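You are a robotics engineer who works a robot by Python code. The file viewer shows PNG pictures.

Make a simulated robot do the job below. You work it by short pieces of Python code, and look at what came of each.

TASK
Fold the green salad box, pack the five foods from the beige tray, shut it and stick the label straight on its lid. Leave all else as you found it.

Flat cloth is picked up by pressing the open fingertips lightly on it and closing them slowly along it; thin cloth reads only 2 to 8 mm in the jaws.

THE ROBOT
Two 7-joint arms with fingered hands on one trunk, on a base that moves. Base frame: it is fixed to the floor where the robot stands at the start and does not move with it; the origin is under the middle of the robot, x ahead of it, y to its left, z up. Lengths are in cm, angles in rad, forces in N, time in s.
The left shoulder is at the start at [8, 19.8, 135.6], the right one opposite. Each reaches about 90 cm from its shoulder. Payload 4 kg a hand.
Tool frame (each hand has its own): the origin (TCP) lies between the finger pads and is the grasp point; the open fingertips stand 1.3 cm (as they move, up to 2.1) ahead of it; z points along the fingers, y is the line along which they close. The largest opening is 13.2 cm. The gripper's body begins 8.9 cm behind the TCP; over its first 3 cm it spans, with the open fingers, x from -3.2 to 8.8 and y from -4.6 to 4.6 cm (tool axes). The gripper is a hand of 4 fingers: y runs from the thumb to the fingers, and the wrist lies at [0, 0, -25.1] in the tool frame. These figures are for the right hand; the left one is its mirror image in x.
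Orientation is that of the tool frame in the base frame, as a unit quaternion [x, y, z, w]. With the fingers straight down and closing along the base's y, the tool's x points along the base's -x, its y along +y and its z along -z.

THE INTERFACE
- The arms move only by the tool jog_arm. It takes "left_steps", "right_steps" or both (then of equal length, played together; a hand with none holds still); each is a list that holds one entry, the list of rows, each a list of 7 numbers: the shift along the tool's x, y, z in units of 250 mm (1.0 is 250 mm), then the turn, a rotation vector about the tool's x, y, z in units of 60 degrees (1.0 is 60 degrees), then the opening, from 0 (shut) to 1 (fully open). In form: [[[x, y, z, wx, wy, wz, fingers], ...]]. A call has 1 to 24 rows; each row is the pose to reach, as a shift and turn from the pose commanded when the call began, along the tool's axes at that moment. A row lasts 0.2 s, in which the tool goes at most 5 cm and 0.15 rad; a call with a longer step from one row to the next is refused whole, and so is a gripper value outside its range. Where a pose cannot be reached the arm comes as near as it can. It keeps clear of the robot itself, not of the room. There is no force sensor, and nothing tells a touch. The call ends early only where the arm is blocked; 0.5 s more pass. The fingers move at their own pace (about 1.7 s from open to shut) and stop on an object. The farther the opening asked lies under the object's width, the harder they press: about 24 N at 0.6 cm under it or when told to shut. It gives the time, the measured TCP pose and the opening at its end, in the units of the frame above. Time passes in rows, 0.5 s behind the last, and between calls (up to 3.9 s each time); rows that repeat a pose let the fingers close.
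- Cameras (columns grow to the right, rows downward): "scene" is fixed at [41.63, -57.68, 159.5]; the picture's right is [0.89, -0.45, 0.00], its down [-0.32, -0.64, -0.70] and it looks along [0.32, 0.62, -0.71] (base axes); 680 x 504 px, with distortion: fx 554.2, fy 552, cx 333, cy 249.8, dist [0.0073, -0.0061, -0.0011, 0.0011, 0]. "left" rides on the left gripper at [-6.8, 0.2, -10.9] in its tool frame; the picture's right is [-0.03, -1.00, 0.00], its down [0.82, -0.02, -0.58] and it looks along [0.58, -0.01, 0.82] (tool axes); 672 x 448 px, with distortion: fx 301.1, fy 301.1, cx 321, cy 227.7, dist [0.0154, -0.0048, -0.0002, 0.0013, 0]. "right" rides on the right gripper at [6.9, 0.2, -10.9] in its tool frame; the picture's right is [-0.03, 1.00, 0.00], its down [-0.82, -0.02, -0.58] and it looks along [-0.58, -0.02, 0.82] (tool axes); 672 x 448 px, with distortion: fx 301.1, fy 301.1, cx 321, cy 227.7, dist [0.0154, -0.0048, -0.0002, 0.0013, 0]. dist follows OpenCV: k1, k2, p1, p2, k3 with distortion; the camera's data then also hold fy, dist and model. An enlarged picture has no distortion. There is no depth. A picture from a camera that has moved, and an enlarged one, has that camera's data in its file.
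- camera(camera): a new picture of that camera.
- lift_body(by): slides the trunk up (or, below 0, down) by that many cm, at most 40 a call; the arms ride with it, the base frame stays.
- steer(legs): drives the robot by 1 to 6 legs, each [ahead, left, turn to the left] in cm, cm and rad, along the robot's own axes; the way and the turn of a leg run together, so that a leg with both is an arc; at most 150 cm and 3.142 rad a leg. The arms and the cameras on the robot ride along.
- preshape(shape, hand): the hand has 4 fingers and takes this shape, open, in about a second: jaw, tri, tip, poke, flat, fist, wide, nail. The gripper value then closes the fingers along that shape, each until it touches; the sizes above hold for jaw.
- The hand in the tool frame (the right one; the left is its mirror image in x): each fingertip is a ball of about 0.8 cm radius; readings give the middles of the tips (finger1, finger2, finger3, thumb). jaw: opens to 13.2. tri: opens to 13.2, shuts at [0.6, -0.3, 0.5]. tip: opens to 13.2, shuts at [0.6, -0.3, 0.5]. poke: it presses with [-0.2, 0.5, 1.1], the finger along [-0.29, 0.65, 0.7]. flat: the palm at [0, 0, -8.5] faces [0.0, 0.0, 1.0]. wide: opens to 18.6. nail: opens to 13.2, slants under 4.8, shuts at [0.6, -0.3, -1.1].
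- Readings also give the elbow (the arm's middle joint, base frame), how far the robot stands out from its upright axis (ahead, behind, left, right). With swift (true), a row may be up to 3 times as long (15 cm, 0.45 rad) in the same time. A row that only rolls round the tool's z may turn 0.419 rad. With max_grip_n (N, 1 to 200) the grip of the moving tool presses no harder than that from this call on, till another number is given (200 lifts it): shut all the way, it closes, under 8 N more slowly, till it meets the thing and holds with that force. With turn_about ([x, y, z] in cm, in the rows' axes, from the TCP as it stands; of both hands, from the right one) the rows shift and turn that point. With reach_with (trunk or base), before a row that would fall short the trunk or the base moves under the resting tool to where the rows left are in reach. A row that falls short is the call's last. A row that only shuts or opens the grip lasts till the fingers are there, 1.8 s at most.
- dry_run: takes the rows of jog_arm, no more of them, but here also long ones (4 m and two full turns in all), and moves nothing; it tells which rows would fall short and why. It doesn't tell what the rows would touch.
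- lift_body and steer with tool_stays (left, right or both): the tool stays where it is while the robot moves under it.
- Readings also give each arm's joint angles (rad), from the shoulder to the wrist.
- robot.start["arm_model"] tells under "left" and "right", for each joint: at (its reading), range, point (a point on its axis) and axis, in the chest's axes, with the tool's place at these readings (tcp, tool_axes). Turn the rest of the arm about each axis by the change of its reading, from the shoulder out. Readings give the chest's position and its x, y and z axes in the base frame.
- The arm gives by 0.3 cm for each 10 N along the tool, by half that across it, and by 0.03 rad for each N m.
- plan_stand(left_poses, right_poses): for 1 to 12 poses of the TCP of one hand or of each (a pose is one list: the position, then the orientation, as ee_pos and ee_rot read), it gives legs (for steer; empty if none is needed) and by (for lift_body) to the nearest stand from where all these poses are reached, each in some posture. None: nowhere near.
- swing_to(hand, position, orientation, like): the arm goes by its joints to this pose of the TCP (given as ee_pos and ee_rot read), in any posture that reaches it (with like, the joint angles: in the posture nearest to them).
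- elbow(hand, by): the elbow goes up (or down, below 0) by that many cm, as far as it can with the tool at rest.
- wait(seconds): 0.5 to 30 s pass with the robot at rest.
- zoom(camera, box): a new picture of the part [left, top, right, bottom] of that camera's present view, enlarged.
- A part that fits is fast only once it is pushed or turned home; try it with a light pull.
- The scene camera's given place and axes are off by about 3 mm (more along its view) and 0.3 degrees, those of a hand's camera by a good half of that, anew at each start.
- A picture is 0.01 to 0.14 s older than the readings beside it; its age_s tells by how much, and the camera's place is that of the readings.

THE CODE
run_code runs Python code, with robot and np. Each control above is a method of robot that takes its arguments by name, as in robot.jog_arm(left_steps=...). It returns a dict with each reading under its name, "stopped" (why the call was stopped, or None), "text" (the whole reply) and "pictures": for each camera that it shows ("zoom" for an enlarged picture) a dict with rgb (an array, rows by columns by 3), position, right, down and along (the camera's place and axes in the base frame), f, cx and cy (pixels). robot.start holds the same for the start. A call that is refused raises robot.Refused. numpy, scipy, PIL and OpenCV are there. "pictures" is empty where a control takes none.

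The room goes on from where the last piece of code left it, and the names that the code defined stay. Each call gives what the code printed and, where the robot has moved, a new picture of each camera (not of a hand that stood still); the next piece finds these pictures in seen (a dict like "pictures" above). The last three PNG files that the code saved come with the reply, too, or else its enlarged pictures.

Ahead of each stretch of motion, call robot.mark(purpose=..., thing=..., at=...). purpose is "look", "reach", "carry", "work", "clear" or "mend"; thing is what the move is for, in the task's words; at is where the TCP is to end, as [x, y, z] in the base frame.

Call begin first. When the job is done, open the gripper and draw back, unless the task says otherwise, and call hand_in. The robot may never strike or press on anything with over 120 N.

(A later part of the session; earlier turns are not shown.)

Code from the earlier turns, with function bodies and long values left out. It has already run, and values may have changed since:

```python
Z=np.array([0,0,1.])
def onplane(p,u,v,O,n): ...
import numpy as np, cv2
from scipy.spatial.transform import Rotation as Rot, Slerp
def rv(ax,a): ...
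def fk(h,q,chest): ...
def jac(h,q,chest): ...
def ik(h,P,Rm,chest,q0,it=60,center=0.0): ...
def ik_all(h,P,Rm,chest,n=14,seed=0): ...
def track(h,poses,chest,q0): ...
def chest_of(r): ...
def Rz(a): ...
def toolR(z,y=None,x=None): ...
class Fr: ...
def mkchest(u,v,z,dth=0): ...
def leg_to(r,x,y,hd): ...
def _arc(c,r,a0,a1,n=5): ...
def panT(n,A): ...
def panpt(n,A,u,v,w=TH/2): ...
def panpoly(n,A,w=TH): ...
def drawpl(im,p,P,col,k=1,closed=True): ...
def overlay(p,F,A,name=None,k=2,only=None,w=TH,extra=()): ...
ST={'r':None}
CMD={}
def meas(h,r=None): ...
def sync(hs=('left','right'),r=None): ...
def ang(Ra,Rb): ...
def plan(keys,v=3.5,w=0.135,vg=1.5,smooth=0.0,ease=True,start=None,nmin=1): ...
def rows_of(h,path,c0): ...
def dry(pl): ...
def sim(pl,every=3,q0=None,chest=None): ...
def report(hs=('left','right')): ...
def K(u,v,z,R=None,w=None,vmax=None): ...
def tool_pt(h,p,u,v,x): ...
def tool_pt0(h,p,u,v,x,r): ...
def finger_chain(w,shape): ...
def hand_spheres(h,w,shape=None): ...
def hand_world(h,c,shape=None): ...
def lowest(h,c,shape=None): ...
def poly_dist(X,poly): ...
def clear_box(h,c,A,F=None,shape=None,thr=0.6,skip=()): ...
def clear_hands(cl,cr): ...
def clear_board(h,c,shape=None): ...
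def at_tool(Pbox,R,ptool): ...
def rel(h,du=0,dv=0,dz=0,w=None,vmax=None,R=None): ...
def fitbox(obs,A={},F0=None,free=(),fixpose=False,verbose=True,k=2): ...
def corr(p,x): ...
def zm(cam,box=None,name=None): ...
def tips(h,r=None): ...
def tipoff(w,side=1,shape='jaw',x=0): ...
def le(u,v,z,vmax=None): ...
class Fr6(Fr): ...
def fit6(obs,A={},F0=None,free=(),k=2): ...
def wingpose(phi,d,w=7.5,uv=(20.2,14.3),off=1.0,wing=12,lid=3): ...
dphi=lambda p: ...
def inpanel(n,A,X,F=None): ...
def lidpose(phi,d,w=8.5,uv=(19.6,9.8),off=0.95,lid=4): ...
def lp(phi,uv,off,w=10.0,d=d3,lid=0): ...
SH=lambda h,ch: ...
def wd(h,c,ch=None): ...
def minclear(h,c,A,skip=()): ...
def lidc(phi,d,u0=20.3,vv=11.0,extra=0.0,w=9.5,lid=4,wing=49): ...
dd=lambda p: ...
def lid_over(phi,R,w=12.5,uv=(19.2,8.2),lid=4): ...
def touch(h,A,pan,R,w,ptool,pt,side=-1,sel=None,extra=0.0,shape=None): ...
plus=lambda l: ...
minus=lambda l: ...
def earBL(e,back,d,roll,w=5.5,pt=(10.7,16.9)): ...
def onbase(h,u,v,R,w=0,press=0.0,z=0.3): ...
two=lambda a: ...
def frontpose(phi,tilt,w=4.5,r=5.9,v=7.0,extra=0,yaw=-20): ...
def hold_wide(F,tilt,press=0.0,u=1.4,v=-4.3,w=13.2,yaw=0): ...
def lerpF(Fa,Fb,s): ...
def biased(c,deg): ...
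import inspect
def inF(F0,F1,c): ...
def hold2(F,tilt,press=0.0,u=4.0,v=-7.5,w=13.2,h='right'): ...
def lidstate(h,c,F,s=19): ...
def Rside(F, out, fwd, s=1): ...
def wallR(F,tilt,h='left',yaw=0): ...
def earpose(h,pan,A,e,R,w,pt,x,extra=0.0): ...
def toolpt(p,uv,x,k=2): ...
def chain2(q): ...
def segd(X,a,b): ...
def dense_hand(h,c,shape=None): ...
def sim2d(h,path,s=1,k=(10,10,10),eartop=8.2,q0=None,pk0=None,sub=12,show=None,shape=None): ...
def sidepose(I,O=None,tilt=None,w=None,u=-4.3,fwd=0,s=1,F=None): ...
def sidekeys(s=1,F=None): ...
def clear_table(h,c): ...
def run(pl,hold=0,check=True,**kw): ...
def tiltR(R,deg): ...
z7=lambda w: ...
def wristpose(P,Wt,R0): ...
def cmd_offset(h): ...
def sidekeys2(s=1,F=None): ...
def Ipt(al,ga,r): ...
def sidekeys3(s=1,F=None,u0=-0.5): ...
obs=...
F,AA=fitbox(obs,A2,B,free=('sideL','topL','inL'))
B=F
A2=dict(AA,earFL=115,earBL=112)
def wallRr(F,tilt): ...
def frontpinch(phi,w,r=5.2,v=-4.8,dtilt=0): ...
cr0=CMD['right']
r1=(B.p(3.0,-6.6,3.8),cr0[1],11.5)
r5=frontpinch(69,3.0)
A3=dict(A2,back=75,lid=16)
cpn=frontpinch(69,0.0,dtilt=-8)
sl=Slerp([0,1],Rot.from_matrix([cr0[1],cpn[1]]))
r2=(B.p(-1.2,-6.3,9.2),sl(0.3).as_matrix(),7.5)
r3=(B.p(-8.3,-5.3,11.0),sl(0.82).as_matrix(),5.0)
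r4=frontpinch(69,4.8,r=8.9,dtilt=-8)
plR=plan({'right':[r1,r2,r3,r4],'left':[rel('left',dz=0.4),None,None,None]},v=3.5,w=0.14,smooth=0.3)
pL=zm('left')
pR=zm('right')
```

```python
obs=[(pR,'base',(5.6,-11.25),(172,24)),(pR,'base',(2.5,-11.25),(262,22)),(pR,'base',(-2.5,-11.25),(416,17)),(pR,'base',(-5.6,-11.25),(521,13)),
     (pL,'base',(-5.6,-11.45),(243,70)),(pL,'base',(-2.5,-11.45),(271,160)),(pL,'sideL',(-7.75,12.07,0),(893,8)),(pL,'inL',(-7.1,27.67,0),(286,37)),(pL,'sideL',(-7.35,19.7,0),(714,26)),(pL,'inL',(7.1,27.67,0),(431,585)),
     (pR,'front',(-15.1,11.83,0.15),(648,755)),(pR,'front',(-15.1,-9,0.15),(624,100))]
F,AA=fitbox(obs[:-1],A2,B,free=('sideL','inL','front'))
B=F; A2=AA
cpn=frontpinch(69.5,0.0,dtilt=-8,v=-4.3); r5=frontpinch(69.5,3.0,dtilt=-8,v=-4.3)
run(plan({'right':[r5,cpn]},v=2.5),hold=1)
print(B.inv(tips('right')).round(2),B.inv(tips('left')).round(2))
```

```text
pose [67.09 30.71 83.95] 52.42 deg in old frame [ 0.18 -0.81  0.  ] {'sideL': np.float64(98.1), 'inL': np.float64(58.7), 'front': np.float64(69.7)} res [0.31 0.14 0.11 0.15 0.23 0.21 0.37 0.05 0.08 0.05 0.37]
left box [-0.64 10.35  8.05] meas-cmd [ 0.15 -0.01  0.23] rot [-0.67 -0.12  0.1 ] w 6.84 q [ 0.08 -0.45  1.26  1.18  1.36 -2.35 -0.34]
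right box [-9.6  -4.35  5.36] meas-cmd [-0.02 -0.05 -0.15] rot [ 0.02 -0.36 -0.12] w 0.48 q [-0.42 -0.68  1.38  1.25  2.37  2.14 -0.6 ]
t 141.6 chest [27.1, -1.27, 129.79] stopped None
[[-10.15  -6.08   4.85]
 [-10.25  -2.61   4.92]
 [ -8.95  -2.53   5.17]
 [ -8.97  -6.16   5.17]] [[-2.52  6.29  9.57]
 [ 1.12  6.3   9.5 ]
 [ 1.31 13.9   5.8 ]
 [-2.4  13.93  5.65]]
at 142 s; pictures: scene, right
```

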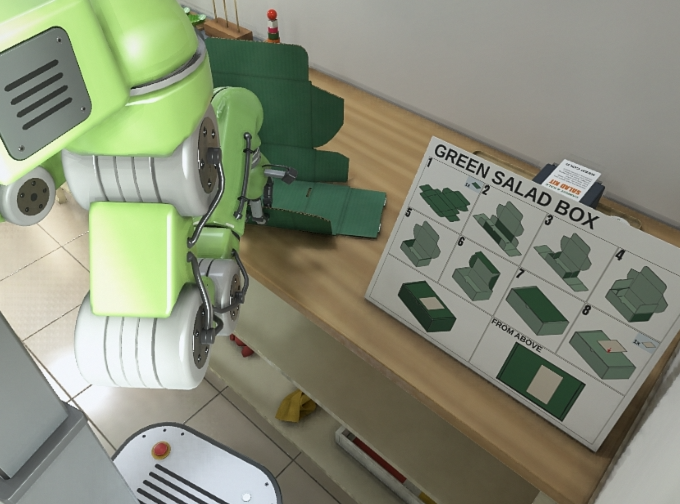

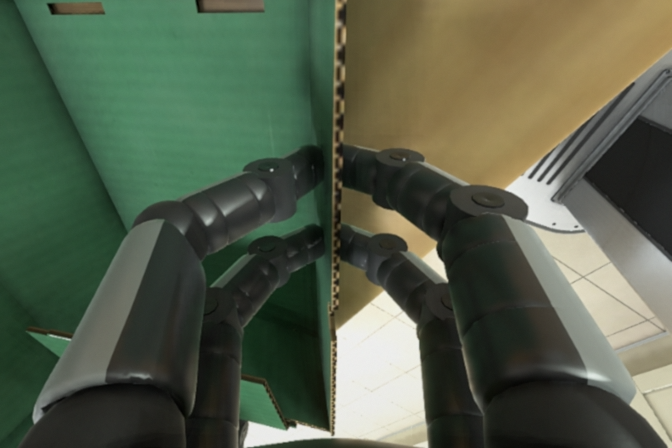

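```python
la=sidepose(Ipt(96,66,4.9),(13.9,5.9),u=-1.3); lb=sidepose(Ipt(84,50,5.0),(15.8,5.8),u=-2.4,fwd=3)
print(B.inv(la[0]),la[2],B.inv(lb[0]),lb[2],Ipt(84,50,5.0))
rb=frontpinch(90,0.0,dtilt=1,v=-4.3); rm=frontpinch(80,0.0,dtilt=-4,v=-4.3)
pl=plan({'left':[la+(1.5,),lb+(1.8,),None,None],'right':[None,None,rm+(0.8,),rb+(0.8,)]},v=2,w=0.1,smooth=0.2)
print(len(pl['left']),[clear_hands(a,b)[0] for a,b in zip(pl['left'],pl['right'])])
robot.mark(purpose='work',thing='front wall and left side wall of the green salad box',at=rb[0].tolist())
r=run(pl)
A3=dict(A2,front=90,back=83,lid=22,earFL=89,earBL=87,sideL=84,topL=12,inL=38)
pL=zm('left'); overlay(pL,B,A3,'l.png',w=0); pR=zm('right'); overlay(pR,B,A3,'r.png')
```

```text
[-1.3  10.48  8.69] 7.173510537816636 [-2.43 13.21  9.52] 7.404386965909685 [ 9.88 12.58]
8 [7.7, 7.9, 8.8, 9.8, 10.6, 10.5, 10.4, 10.3]
left box [-2.44 13.18  9.6 ] meas-cmd [-0.02 -0.03  0.08] rot [0.02 0.05 0.17] w 7.33 q [ 0.38 -0.62  1.22  1.29  1.69 -2.25 -0.58]
right box [-7.65 -4.27  5.75] meas-cmd [ 0.01  0.03 -0.1 ] rot [ 0.04 -0.56  0.13] w 0.49 q [-0.4  -0.43  1.45  0.87  2.24  2.38 -0.78]
t 144.3 chest [27.17, -1.09, 129.66] stopped None
at 144 s; pictures: scene, right, left, l.png, r.png
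```

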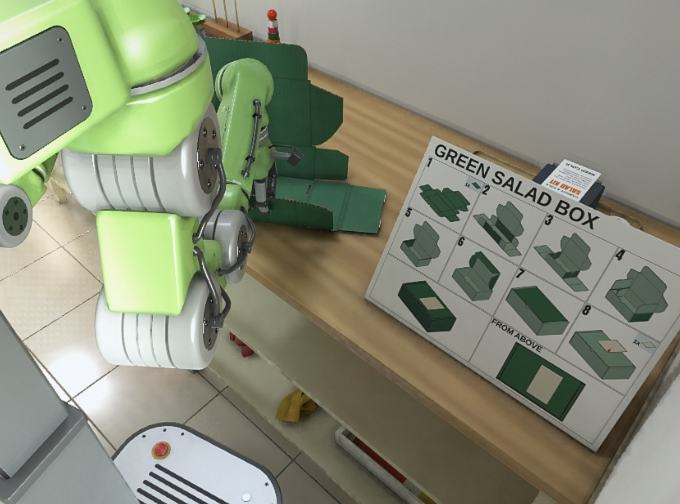

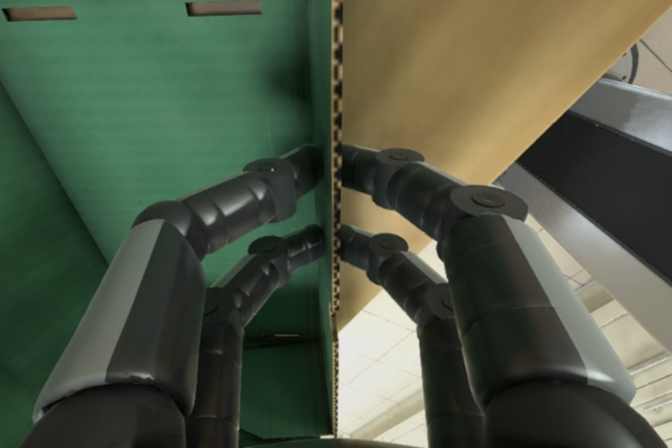

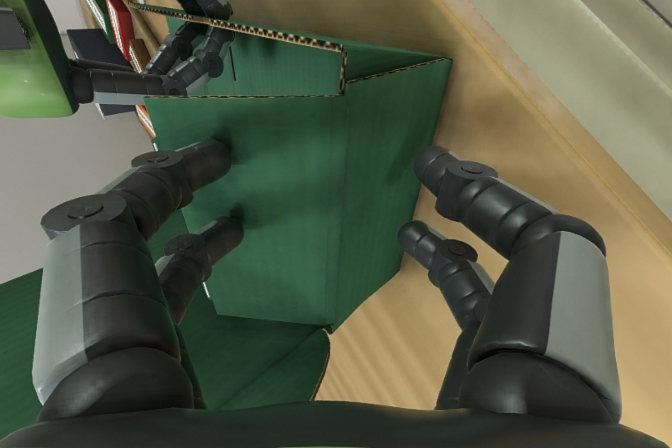

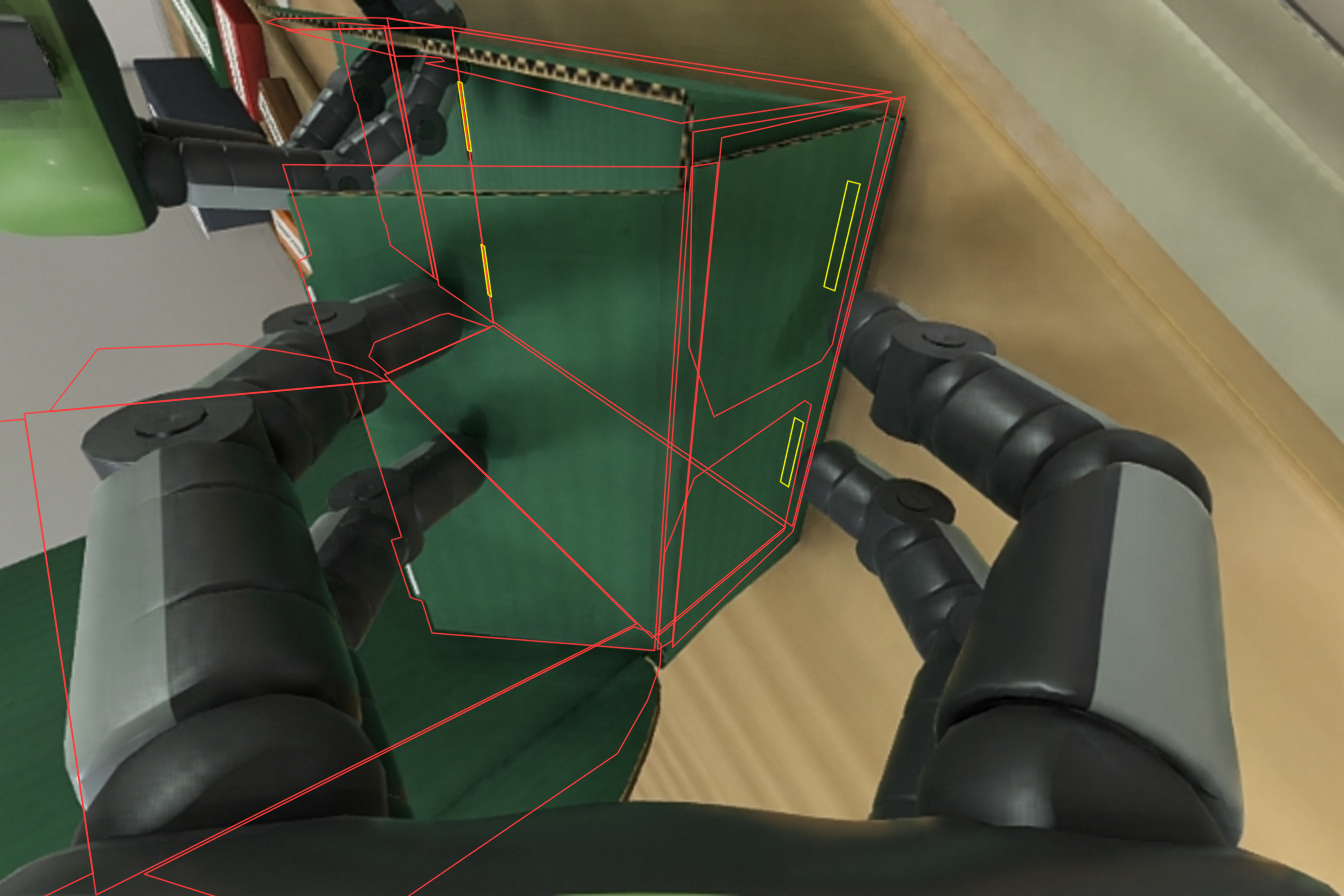

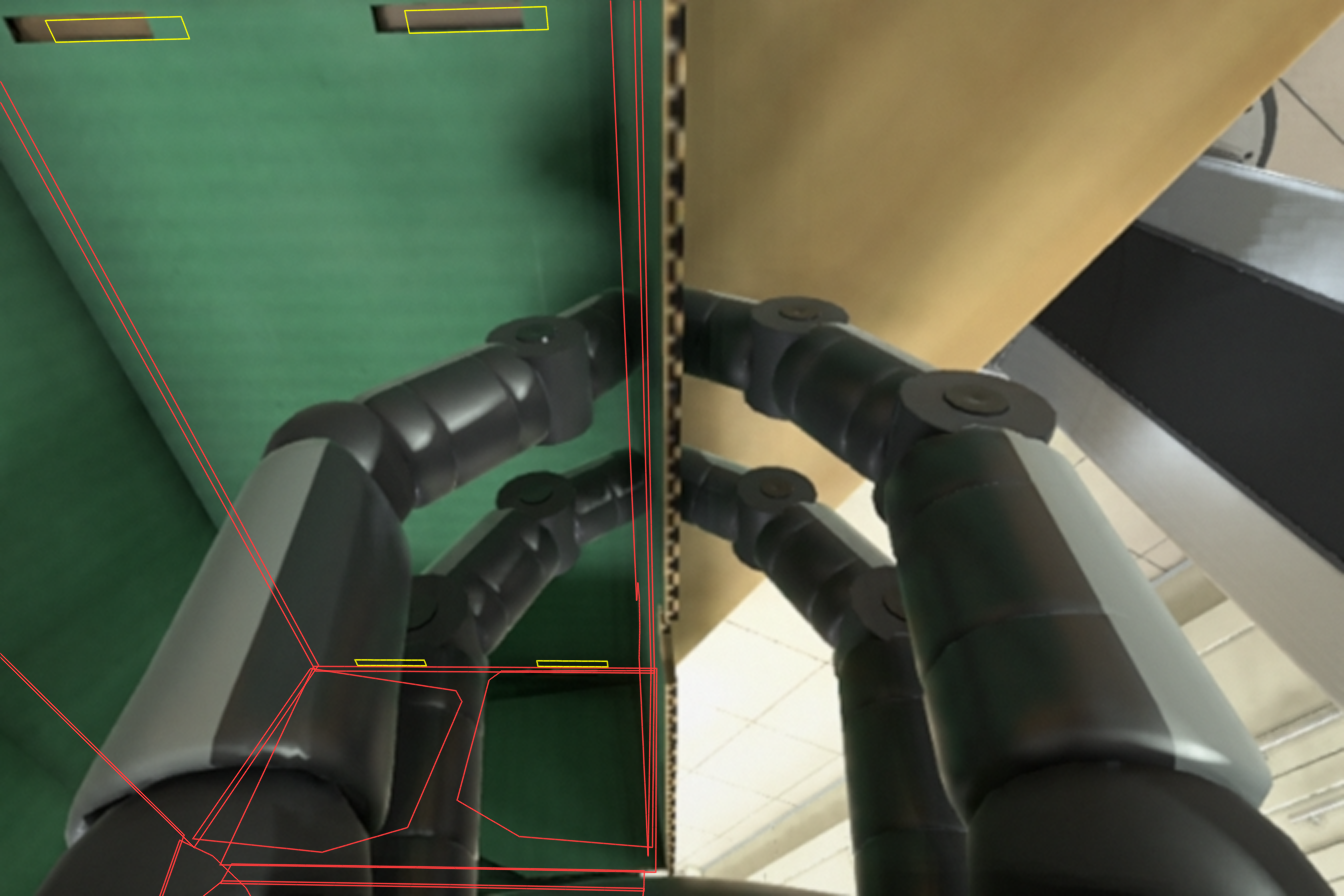

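```python
ps=zm('scene'); A4=dict(A3,back=68,lid=10,front=82,earBR=-13)
overlay(ps,B,A4,'s.png'); zm('left',[250,260,430,400],'z2.png'); zm('left',[280,20,470,140],'z1.png')
```

```text
at 144 s; pictures: s.png, z2.png, z1.png
```

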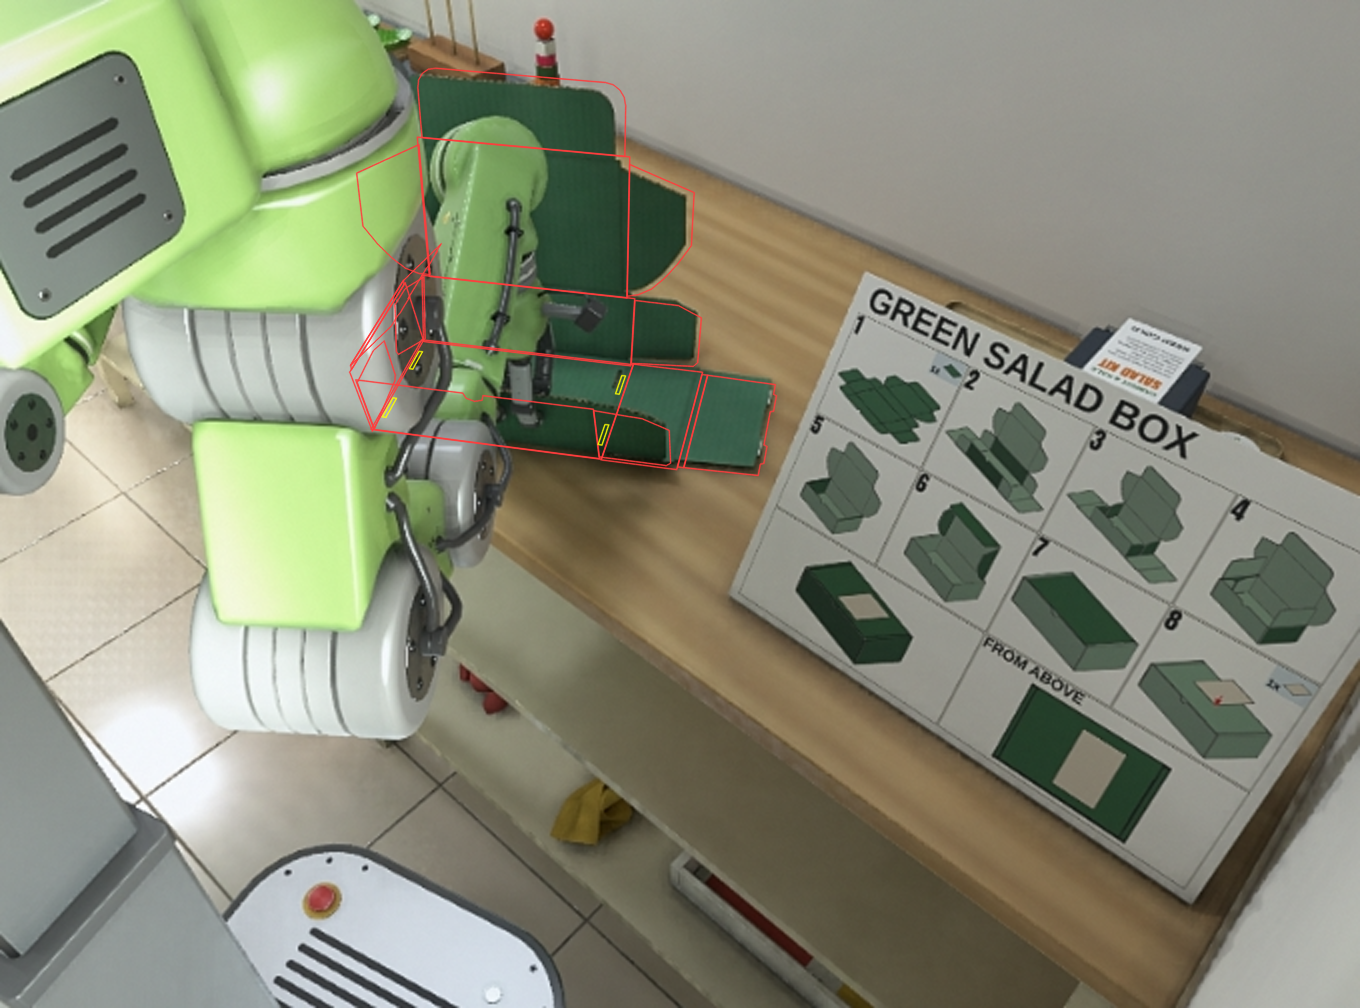

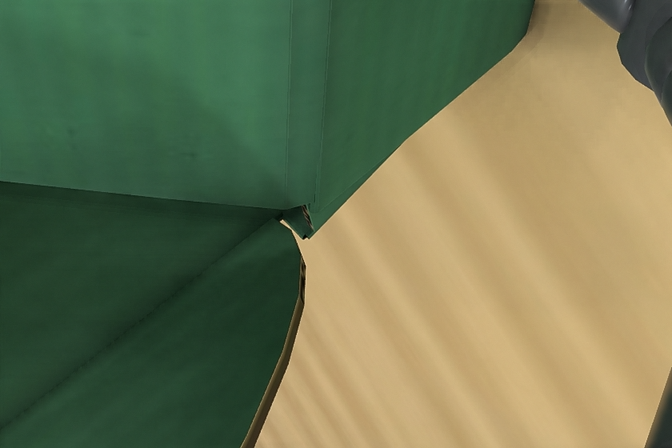

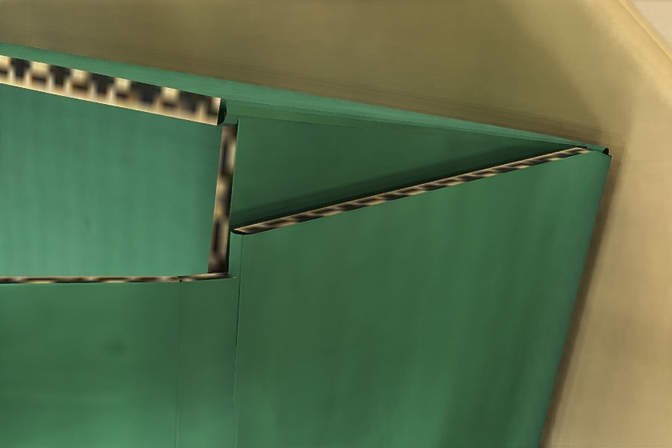

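```python
obs=[(pR,'base',(5.6,-11.25),(17,43)),(pR,'base',(2.5,-11.25),(155,38)),(pR,'base',(-2.5,-11.25),(376,33)),(pR,'base',(-5.6,-11.25),(524,28)),
     (pL,'sideL',(-7.75,12.07,0),(906,119)),(pL,'sideL',(7.75,12.07,0),(798,542)),(pL,'inL',(-7.1,27.67,0),(289,196)),(pL,'sideL',(-7.35,19.7,0),(690,192)),(pL,'inL',(7.1,27.67,0),(433,630)),
     (pR,'front',(-15.1,11.83,0.15),(671,872)),(pL,'front',(-15.1,11.83,0.15),(685,97)),
     (ps,'wingR',(27.1,-17.6),(686,196)),(ps,'wingR',(21.6,-17.6),(685,245)),(ps,'tuck',(30.05,-10.5),(615,155)),(ps,'lid',(15.1,-11),(626,293)),(ps,'inR',(7.1,-27.67),(772,380)),(ps,'inR',(-7.1,-27.67),(756,467))]
F,A4=fitbox(obs,A4,B,free=('sideL','inL','front','back','lid'))
Bprev=B; B=F
def about_crease(c,deg,F=None,u=-7.65):
    F=F or B; o=F.p(u,0,0.15); Rr=F.R@rv([0,1,0],np.radians(deg))@F.R.T; return (o+Rr@(c[0]-o),Rr@c[1],c[2])
rA=about_crease(CMD['right'],62-A4['front']); print(B.inv(rA[0]),B.R.T@rA[1][:,2],wd('right',rA))
def Rwing(out,fwd,F=None):
    F=F or B; M=rv([1,0,0],np.radians(out)); return F.R@M@toolR([np.sin(np.radians(fwd)),0,-np.cos(np.radians(fwd))],x=[0,-1,0])
def wingpull(back,lid,out=30,fwd=12,w=7,pt=(24.0,-11.9),extra=0):
    AA=dict(A4,back=back,lid=lid); R=Rwing(out,fwd)
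    return touch('right',AA,'wingR',R,w,tipoff(w,-1,'jaw',-1.8),pt,sel=minus,extra=extra),AA
for b_,l_,f in ((A4['back'],A4['lid'],8),(80,15,14),(88,19,22)):
    c,AA=wingpull(b_,l_,fwd=f); print(B.inv(c[0]).round(1),clear_box('right',c,AA,thr=1.5),clear_board('right',c),round(wd('right',c),1),[q.round(2) for q in ik_all('right',c[0],c[1],chest_of(ST['r']))])
```

```text
pose [67.41 31.33 83.95] 53.03 deg in old frame [0.68 0.12 0.  ] {'sideL': np.float64(88.1), 'inL': np.float64(35.8), 'front': np.float64(81.4), 'back': np.float64(74.0), 'lid': np.float64(10.8)} res [0.47 0.32 0.18 0.37 0.22 0.19 0.15 0.14 0.08 0.78 0.03 0.37 0.28 0.54 0.27 0.3  0.27]
[-10.24  -4.33   5.28] [ 0.35 -0.   -0.94] 34.098592902000036
[  7.1 -13.4  15.1] {'lid': (0.36, 'tip-'), 'wingR': (0.0, 'tip-')} (13.5, 'wrist') 55.5 [array([ 0.03,  0.52,  0.66,  0.79,  1.58, -2.51, -2.21])]
[  5.  -13.2  15.1] {'lid': (0.48, 'tip-'), 'wingR': (0.0, 'tip-')} (10.4, 'wrist') 51.0 [array([ 0.05,  0.32,  0.73,  1.02,  1.59, -2.5 , -2.17])]
[  2.5 -12.9  14.6] {'lid': (0.78, 'tip-'), 'wingR': (0.0, 'tip-')} (7.6, 'wrist') 45.7 [array([ 0.08,  0.17,  0.64,  1.38,  1.57, -2.43, -2.18])]
at 144 s; pictures: none, as the robot has not moved
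```

```python
ch=chest_of(ST['r'])
for out in (0,8,15):
  for b_,l_,f in ((A4['back'],A4['lid'],12),(88,19,27)):
    c,AA=wingpull(b_,l_,out=out,fwd=f,pt=(25.8,-12.4),w=6); q,ep,er=ik('right',c[0],c[1],ch,ST['r']['right_joint angles'],it=200,center=0.03)
    print(out,B.inv(c[0]).round(1),clear_box('right',c,AA,thr=1.5),clear_board('right',c),round(wd('right',c),1),q.round(2),round(ep+er,2))
```

```text
0 [  7.8 -14.2  17.6] {'lid': (0.65, 'mid-'), 'tuck': (0.59, 'prox-'), 'wingR': (0.0, 'mid-')} (18.6, 'cam') 51.3 [-0.18  0.31  1.2   0.51  2.34  2.28 -0.93] 0.0
0 [  2.1 -14.2  16.8] {'lid': (0.74, 'tip-'), 'tuck': (0.58, 'prox-'), 'wingR': (0.0, 'tip-')} (13.4, 'cam') 39.9 [-0.15 -0.28  1.38  1.06  2.49  2.09 -0.83] 0.0
8 [  7.8 -14.1  17.3] {'lid': (0.75, 'tip-'), 'wingR': (0.0, 'mid-')} (17.7, 'cam') 51.8 [-0.12  0.33  1.16  0.52  2.48  2.29 -0.94] 0.0
8 [  2.2 -14.   16.6] {'lid': (0.83, 'tip-'), 'wingR': (0.0, 'tip-')} (12.5, 'cam') 40.6 [-0.08 -0.25  1.35  1.05  2.64  2.11 -0.83] 0.0
15 [  7.8 -14.1  17.1] {'lid': (0.75, 'tip-'), 'wingR': (0.0, 'mid-')} (17.0, 'cam') 52.5 [-0.06  0.35  1.12  0.52  2.61  2.3  -0.94] 0.0
15 [  2.3 -13.8  16.5] {'lid': (0.91, 'tip-'), 'wingR': (0.0, 'tip-')} (11.7, 'cam') 41.4 [-0.02 -0.21  1.31  1.04  2.76  2.13 -0.82] 0.0
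at 144 s; pictures: none, as the robot has not moved
```

```python
rm=about_crease(CMD['right'],(61-A4['front'])/2); rA=about_crease(CMD['right'],61-A4['front'])
la=sidepose(Ipt(97,58,5.0),(14.3,5.9),u=-2.6,fwd=2); lb=sidepose((6.1,9.55),(13.7,5.8),u=-2.6,fwd=2)
pl=plan({'right':[rm+(0.9,),rA+(0.9,),None,None],'left':[None,None,la+(1.8,),lb+(1.0,)]},v=2,w=0.1,smooth=0.2)
robot.mark(purpose='mend',thing='back wall of the green salad box (leans out)',at=lb[0].tolist())
r=run(pl)
A5=dict(A4,front=61,sideL=99,topL=17,inL=52,earFL=108,earBL=115)
pL=zm('left'); overlay(pL,B,A5,'l.png',w=0); pR=zm('right'); overlay(pR,B,A5,'r.png')
```

```text
left box [-2.69 10.29  8.58] meas-cmd [-0.07  0.17  0.46] rot [-0.68 -0.19  0.19] w 6.71 q [ 0.06 -0.56  1.28  1.29  1.3  -2.3  -0.33]
right box [-10.41  -4.33   5.21] meas-cmd [-0.08  0.   -0.03] rot [ 0.33 -0.13 -0.25] w 0.53 q [-0.43 -0.78  1.27  1.46  2.47  1.93 -0.48]
t 146.6 chest [26.98, -1.12, 129.63] stopped None
at 147 s; pictures: scene, right, left, l.png, r.png
```

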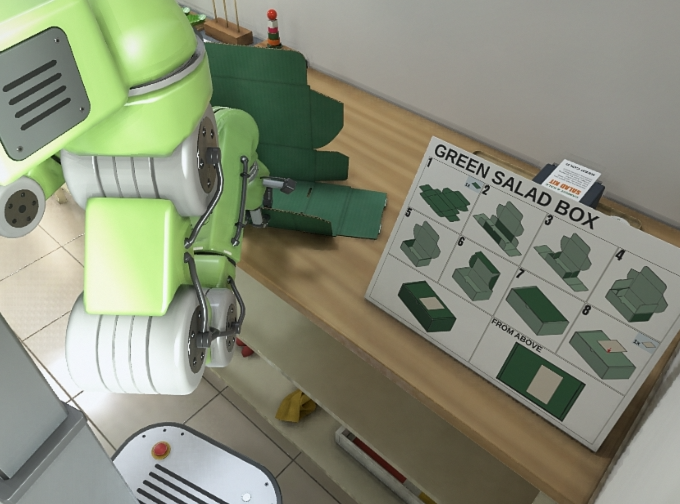

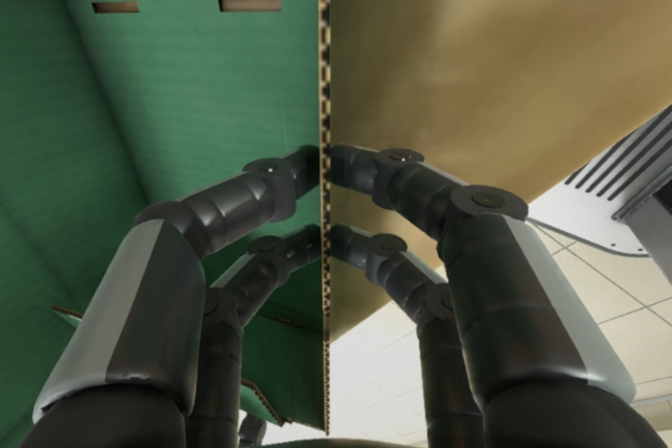

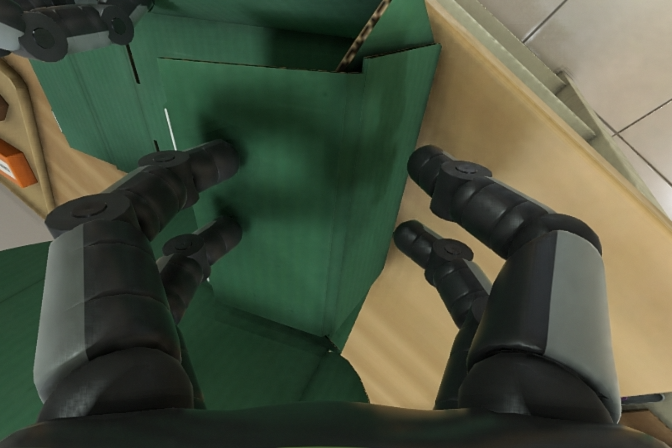

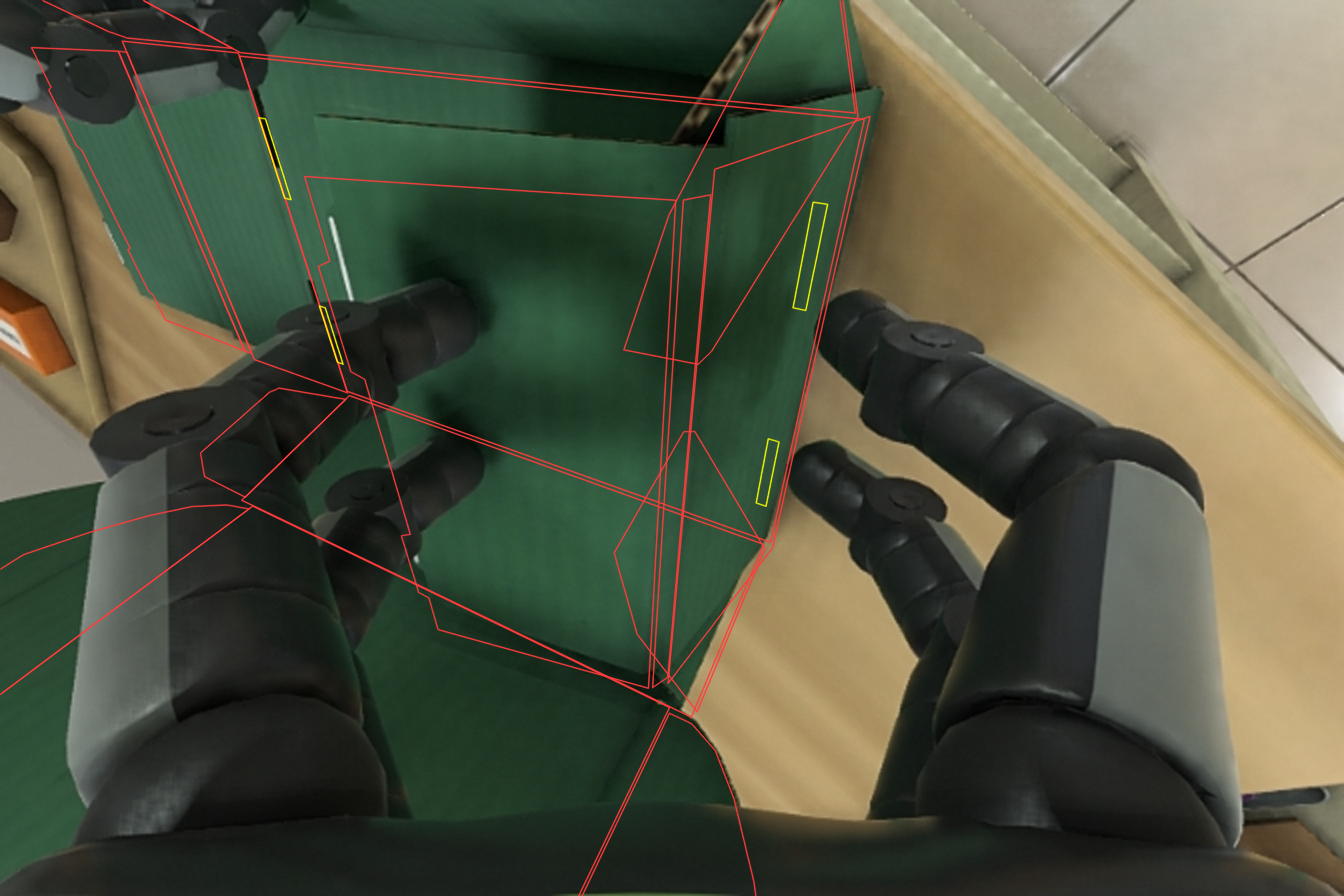

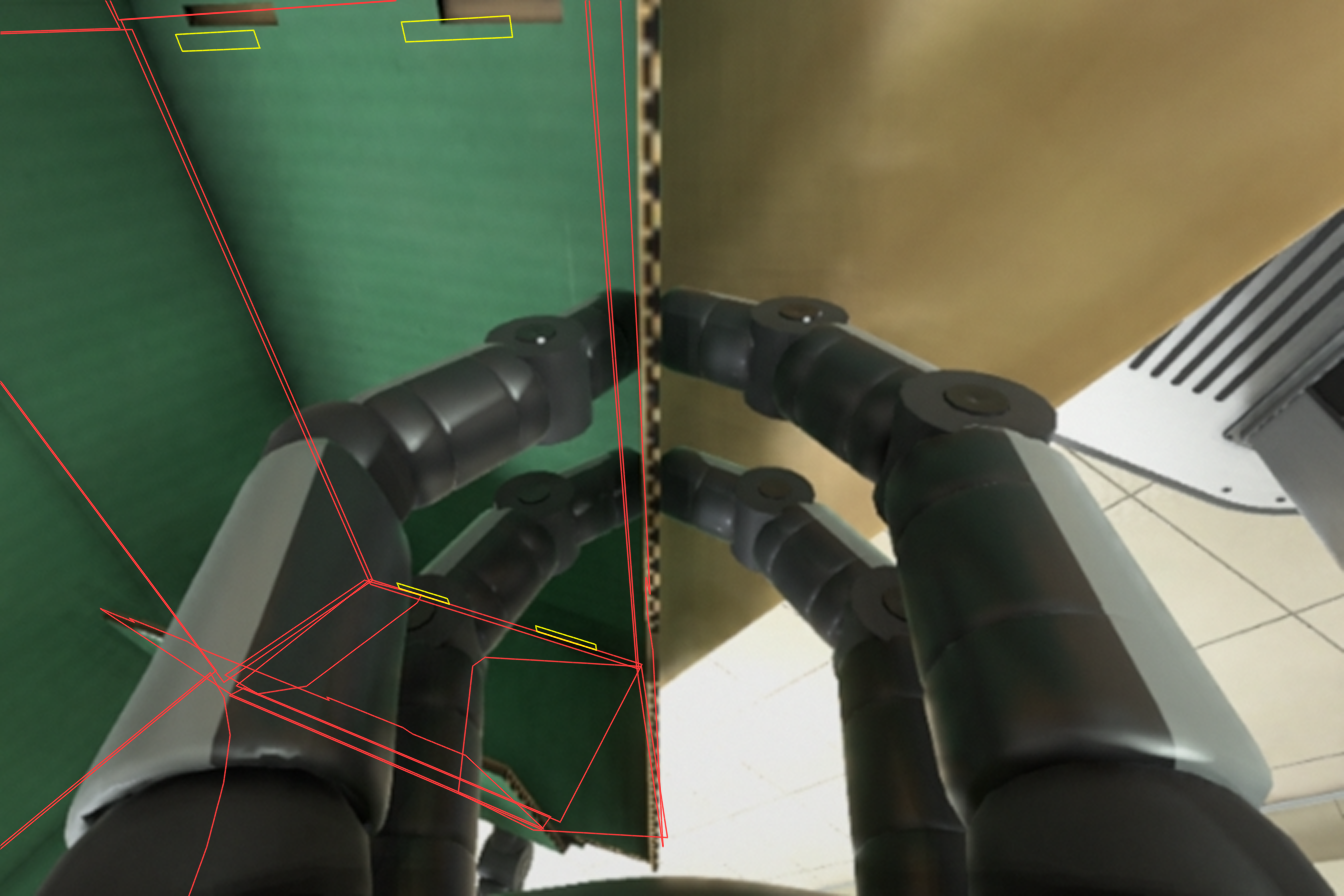

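```python
ps=zm('scene')
obs=[(pR,'base',(5.6,-11.25),(189,27)),(pR,'base',(2.5,-11.25),(278,25)),(pR,'base',(-2.5,-11.25),(441,23)),(pR,'base',(-5.6,-11.25),(563,21)),
     (pL,'sideL',(-7.75,12.07,0),(882,91)),(pL,'inL',(-7.1,27.67,0),(316,118)),(pL,'sideL',(-7.35,19.7,0),(724,147)),(pL,'base',(-2.5,-11.45),(276,166)),
     (pR,'front',(-15.1,11.83,0.15),(654,868)),
     (ps,'wingR',(27.1,-17.6),(686,206)),(ps,'tuck',(30.05,-10.5),(615,175)),(ps,'inR',(7.1,-27.67),(775,388)),(ps,'inR',(-7.1,-27.67),(755,478))]
F,A5=fitbox(obs,A5,B,free=('sideL','inL','front','back','lid'))
overlay(ps,F,A5,'s.png')
```

```text
pose [67.09 30.42 83.95] 51.81 deg in old frame [-0.92 -0.29  0.  ] {'sideL': np.float64(97.2), 'inL': np.float64(59.0), 'front': np.float64(69.2), 'back': np.float64(82.0), 'lid': np.float64(6.8)} res [0.61 0.35 0.15 0.26 0.38 0.11 0.11 0.18 0.55 0.42 0.16 0.18 0.3 ]
at 147 s; pictures: s.png
```

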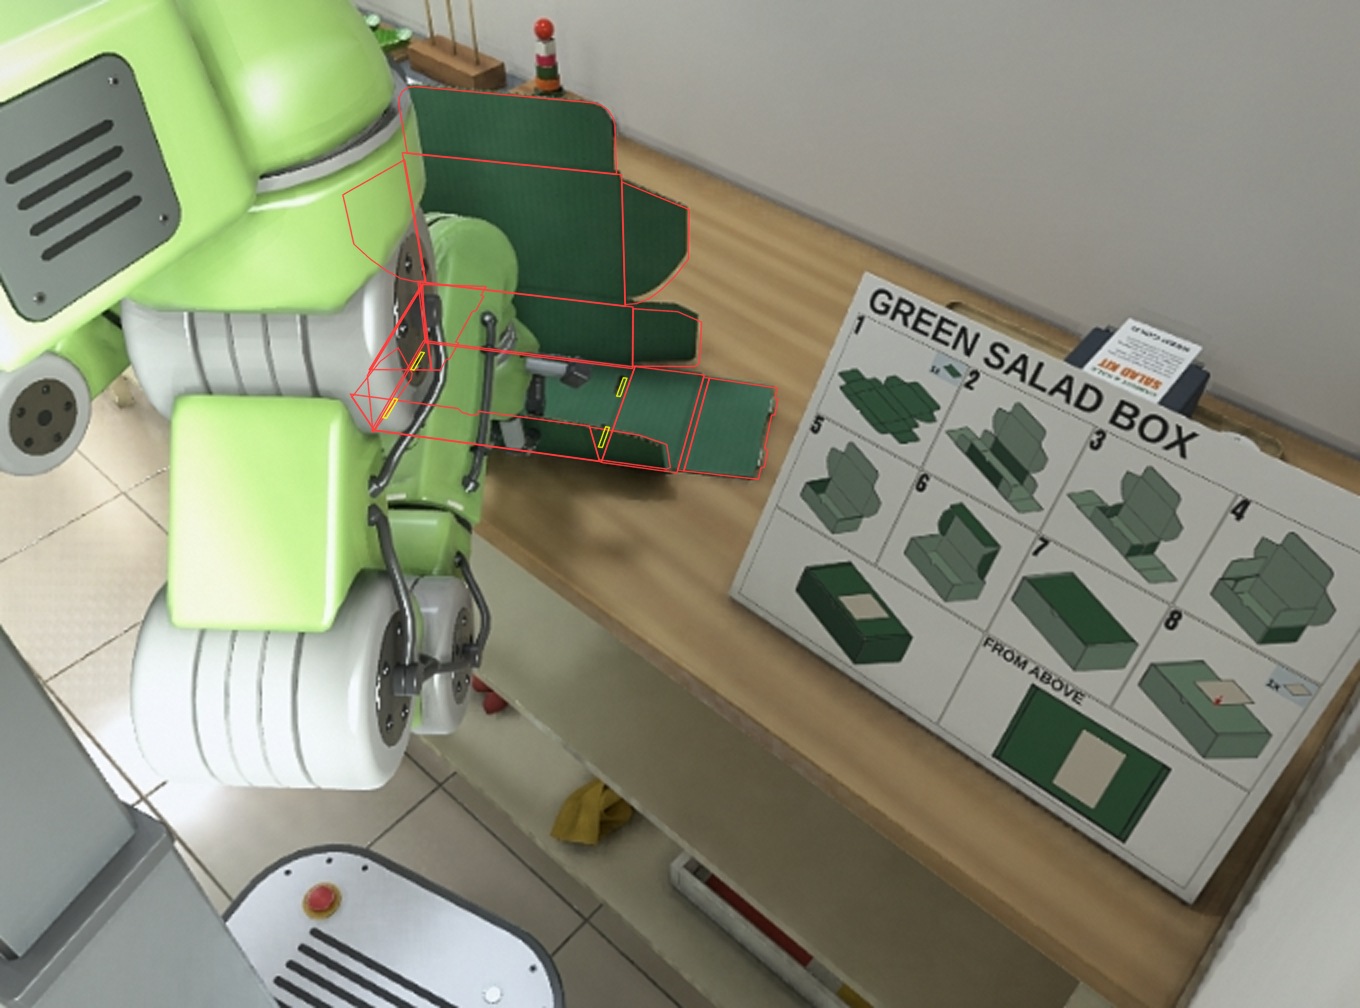

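```python
z1=zm('scene',[270,70,410,250]); z2=zm('left',[270,270,420,400])
overlay(z1,F,A5,'z1.png',k=2); overlay(z2,F,A5,'z2.png',k=2)
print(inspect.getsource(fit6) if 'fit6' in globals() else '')
```

```text
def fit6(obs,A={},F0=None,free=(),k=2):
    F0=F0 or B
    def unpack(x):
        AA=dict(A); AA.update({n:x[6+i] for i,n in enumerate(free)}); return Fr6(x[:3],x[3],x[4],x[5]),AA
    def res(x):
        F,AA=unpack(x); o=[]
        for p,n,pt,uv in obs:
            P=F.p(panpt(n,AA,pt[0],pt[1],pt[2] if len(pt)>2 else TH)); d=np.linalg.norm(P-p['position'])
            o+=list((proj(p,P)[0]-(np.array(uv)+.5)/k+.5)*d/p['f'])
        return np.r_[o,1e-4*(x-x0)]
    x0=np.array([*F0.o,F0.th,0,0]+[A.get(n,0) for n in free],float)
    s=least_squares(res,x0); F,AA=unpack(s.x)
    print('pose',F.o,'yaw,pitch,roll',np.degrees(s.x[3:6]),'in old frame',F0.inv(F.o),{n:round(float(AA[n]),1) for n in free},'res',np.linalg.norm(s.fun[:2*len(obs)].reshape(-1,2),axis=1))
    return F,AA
at 147 s; pictures: z1.png, z2.png
```

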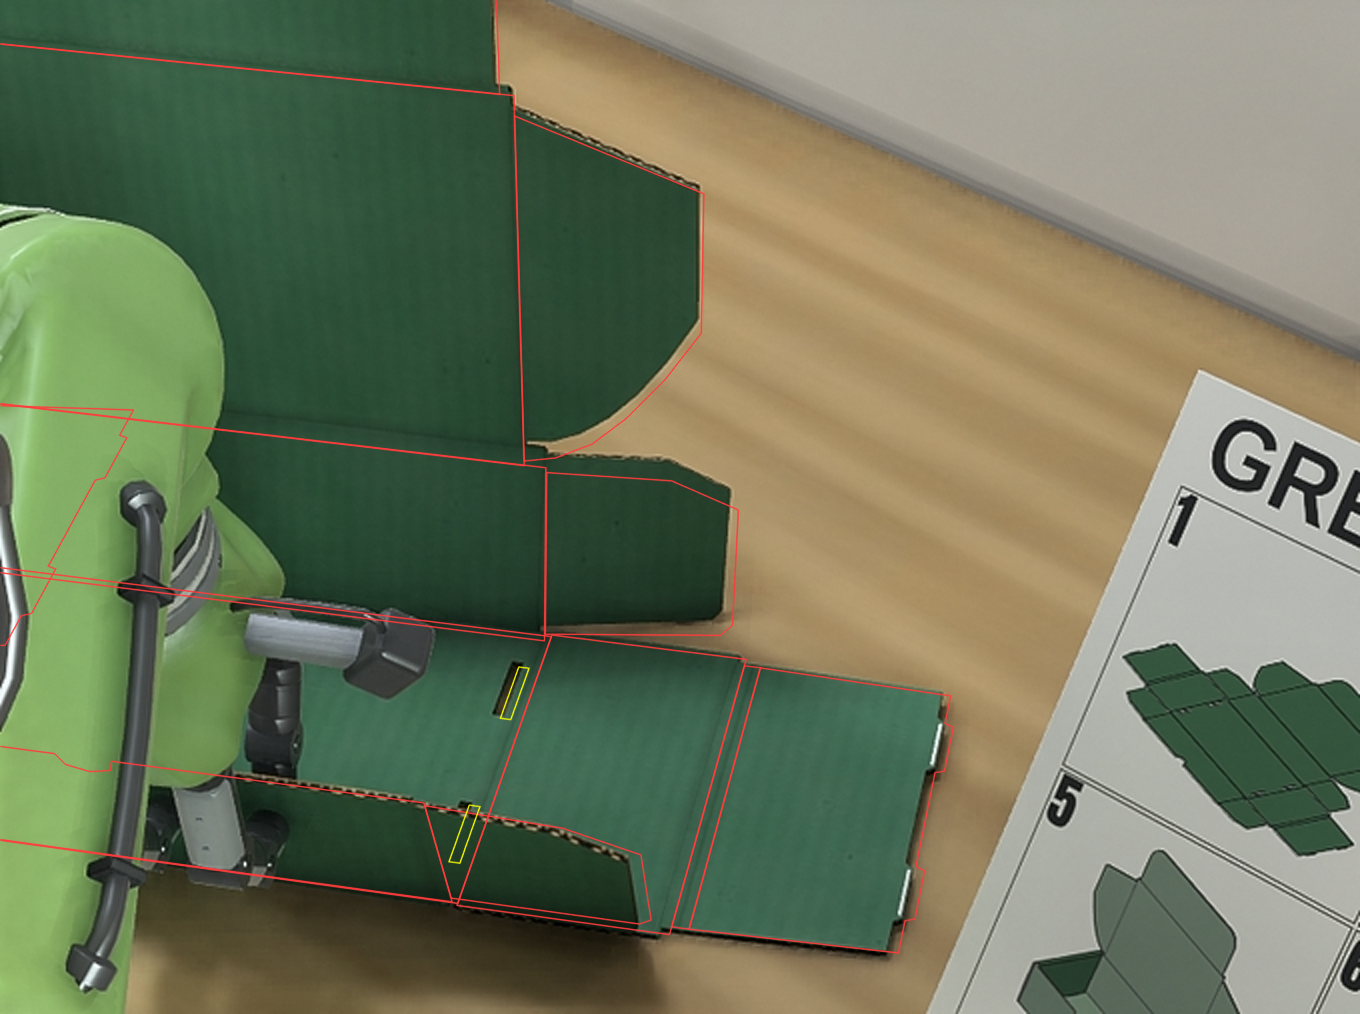

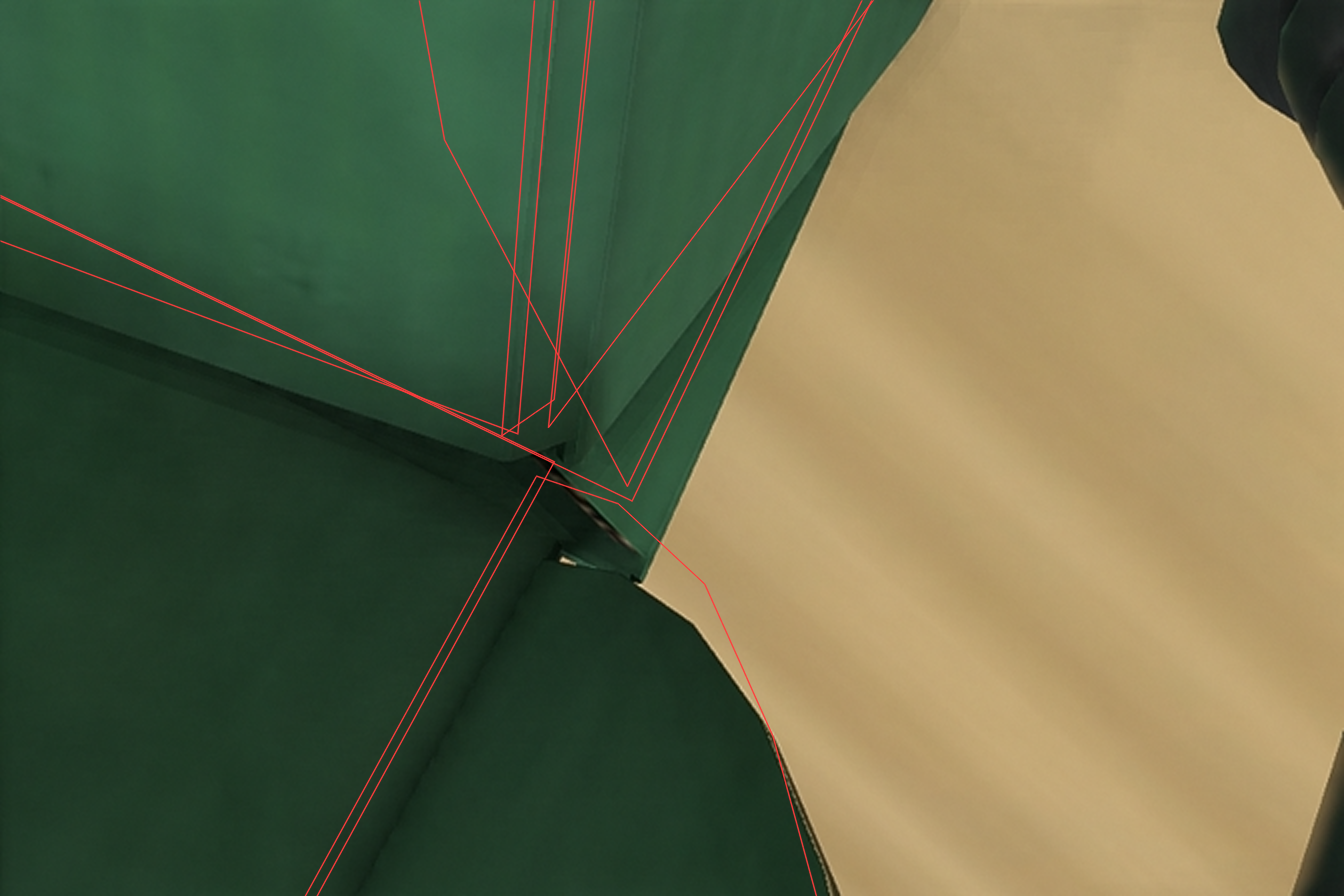

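```python
obs2=obs[:9]+[(z1,'wingR',(27.1,-17.6),(699,190)),(z1,'wingR',(21.6,-17.6),(698,321)),(z1,'lid',(30.05,-11),(512,91)),(z1,'lid',(15.3,-11),(527,444)),(z1,'back',(15.1,-11.83),(546,452)),
   (z1,'inR',(7.1,-27.67),(944,693)),(z1,'inR',(-7.1,-27.67),(889,950)),(z1,'base',(5.6,-11.25),(513,662)),(z1,'sideR',(7.75,-19.7),(742,656)),(z1,'earFR',(-13.4,-19.05,0),(628,859)),
   (z2,'back',(15.1,11.83,0.15),(642,580)),(z2,'sideL',(7.75,19.7,0),(578,468)),(z2,'lid',(15.3,11),(560,556))]
F6,A6=fit6(obs2,A5,F,free=('sideL','inL','front','back','lid'))
```

```text
pose [66.98 30.41 84.22] yaw,pitch,roll [51.43  0.46 -0.2 ] in old frame [-0.07  0.08  0.27] {'sideL': 97.0, 'inL': 59.7, 'front': 69.3, 'back': 73.4, 'lid': 18.6} res [0.41 0.34 0.31 0.37 0.25 0.02 0.11 0.39 0.25 0.11 0.12 0.08 0.02 0.16 0.21 0.17 0.12 0.12 0.16 0.21 0.09 0.25]
at 147 s; pictures: none, as the robot has not moved
```

```python
B=Fr([F6.o[0],F6.o[1],83.95],np.radians(51.6)); A4=dict(A6); A5=A4
c0=CMD['right']; upw=B.R@np.array([-np.cos(np.radians(69)),0,np.sin(np.radians(69))])
w0,_=wingpull(A4['back'],A4['lid'],out=8,fwd=14,pt=(26.6,-12.4),w=6,extra=1.0)
w1,Aw1=wingpull(81,19,out=8,fwd=18,pt=(26.6,-12.4),w=6); w2,Aw2=wingpull(89,21,out=8,fwd=22,pt=(26.6,-12.4),w=6,extra=-0.3)
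ra=(c0[0],c0[1],2.5); rb=(c0[0]+upw*3.6,tiltR(c0[1],4),4.0); rc=(B.p(-6,-9,15),Rwing(4,12),6); rd=(w0[0]+Z*5.2+B.R@[-2.5,0,0],w0[1],6); re_=(w0[0]+Z*4.2+B.R@[-0.3,0,0],w0[1],6)
plW=plan({'right':[ra,rb,rc,rd,re_,w0+(3,),w1+(2,),w2+(1.5,)]},v=4.3,w=0.14,smooth=0.3)
for i,c in enumerate(plW['right']): print(i,B.inv(c[0]).round(1),round(c[2],1),clear_box('right',c,A4,thr=0.7),clear_hands(CMD['left'],c)[0],clear_board('right',c)[0],round(wd('right',c)))
sim(plW,every=3); print(dry(plW).split('\n')[0]); print(clear_box('left',meas('left')+(6.8,),Aw2,thr=1.5))
```

```text
0 [-9.2 -4.4  5.2] 0.7 {'front': (-0.15, 'tip+')} 7.4 17.6 34
1 [-9.3 -4.4  5.3] 2.1 {'front': (0.56, 'tip+')} 7.3 17.6 34
2 [-10.   -4.4   7.5] 3.5 {} 7.7 18.0 33
3 [-9.2 -5.7 10.5] 4.6 {} 8.9 17.4 33
4 [-7.2 -7.8 13.3] 5.5 {} 10.9 16.1 35
5 [-4.8 -9.5 15.9] 6.0 {} 13.2 15.0 38
6 [ -1.8 -11.   18.2] 6.0 {} 14.4 14.5 40
7 [  1.2 -12.4  20.5] 6.0 {} 16.2 14.3 43
8 [  4.3 -13.7  22.6] 6.0 {} 18.1 15.0 46
9 [  7.  -14.1  21.9] 6.0 {} 18.6 16.1 49
10 [  7.4 -14.1  19.2] 6.0 {} 18.1 15.9 49
11 [  6.3 -14.1  18.1] 6.0 {'lid': (0.64, 'tip-'), 'wingR': (-0.21, 'tip-')} 17.8 15.0 48
12 [  4.5 -14.1  18.1] 6.0 {'wingR': (-0.12, 'mid-')} 17.5 13.6 45
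13 [  3.  -14.1  17.9] 6.0 {} 17.5 12.6 43
14 [  1.6 -14.1  17.6] 6.0 {} 17.3 11.8 41
15 [  0.9 -14.   17.5] 6.0 {} 17.2 11.5 40
right 16 rows; max err 0.00 cm 0.000 rad
   0 [-0.43 -0.75  1.25  1.47  2.46  1.94 -0.49] 0.00 elbow [-48. -10.  20.]
   3 [-0.36 -0.69  1.41  1.38  2.3   2.29 -0.74] 0.00 elbow [-44.  -9.  22.]
   6 [-0.17 -0.25  1.53  0.9   2.22  2.57 -1.07] 0.00 elbow [-34. -11.  28.]
   9 [-0.1   0.26  1.26  0.63  2.35  2.5  -1.05] 0.00 elbow [-26. -13.  32.]
   12 [-0.09  0.02  1.27  0.87  2.43  2.39 -0.98] 0.00 elbow [-30. -13.  28.]
   15 [-0.07 -0.22  1.32  1.12  2.47  2.36 -0.96] 0.00 elbow [-34. -12.  25.]
every row is in reach
{'inL': (0.23, 'tip+'), 'wingL': (-0.93, 'palm')}
at 147 s; pictures: scene
```

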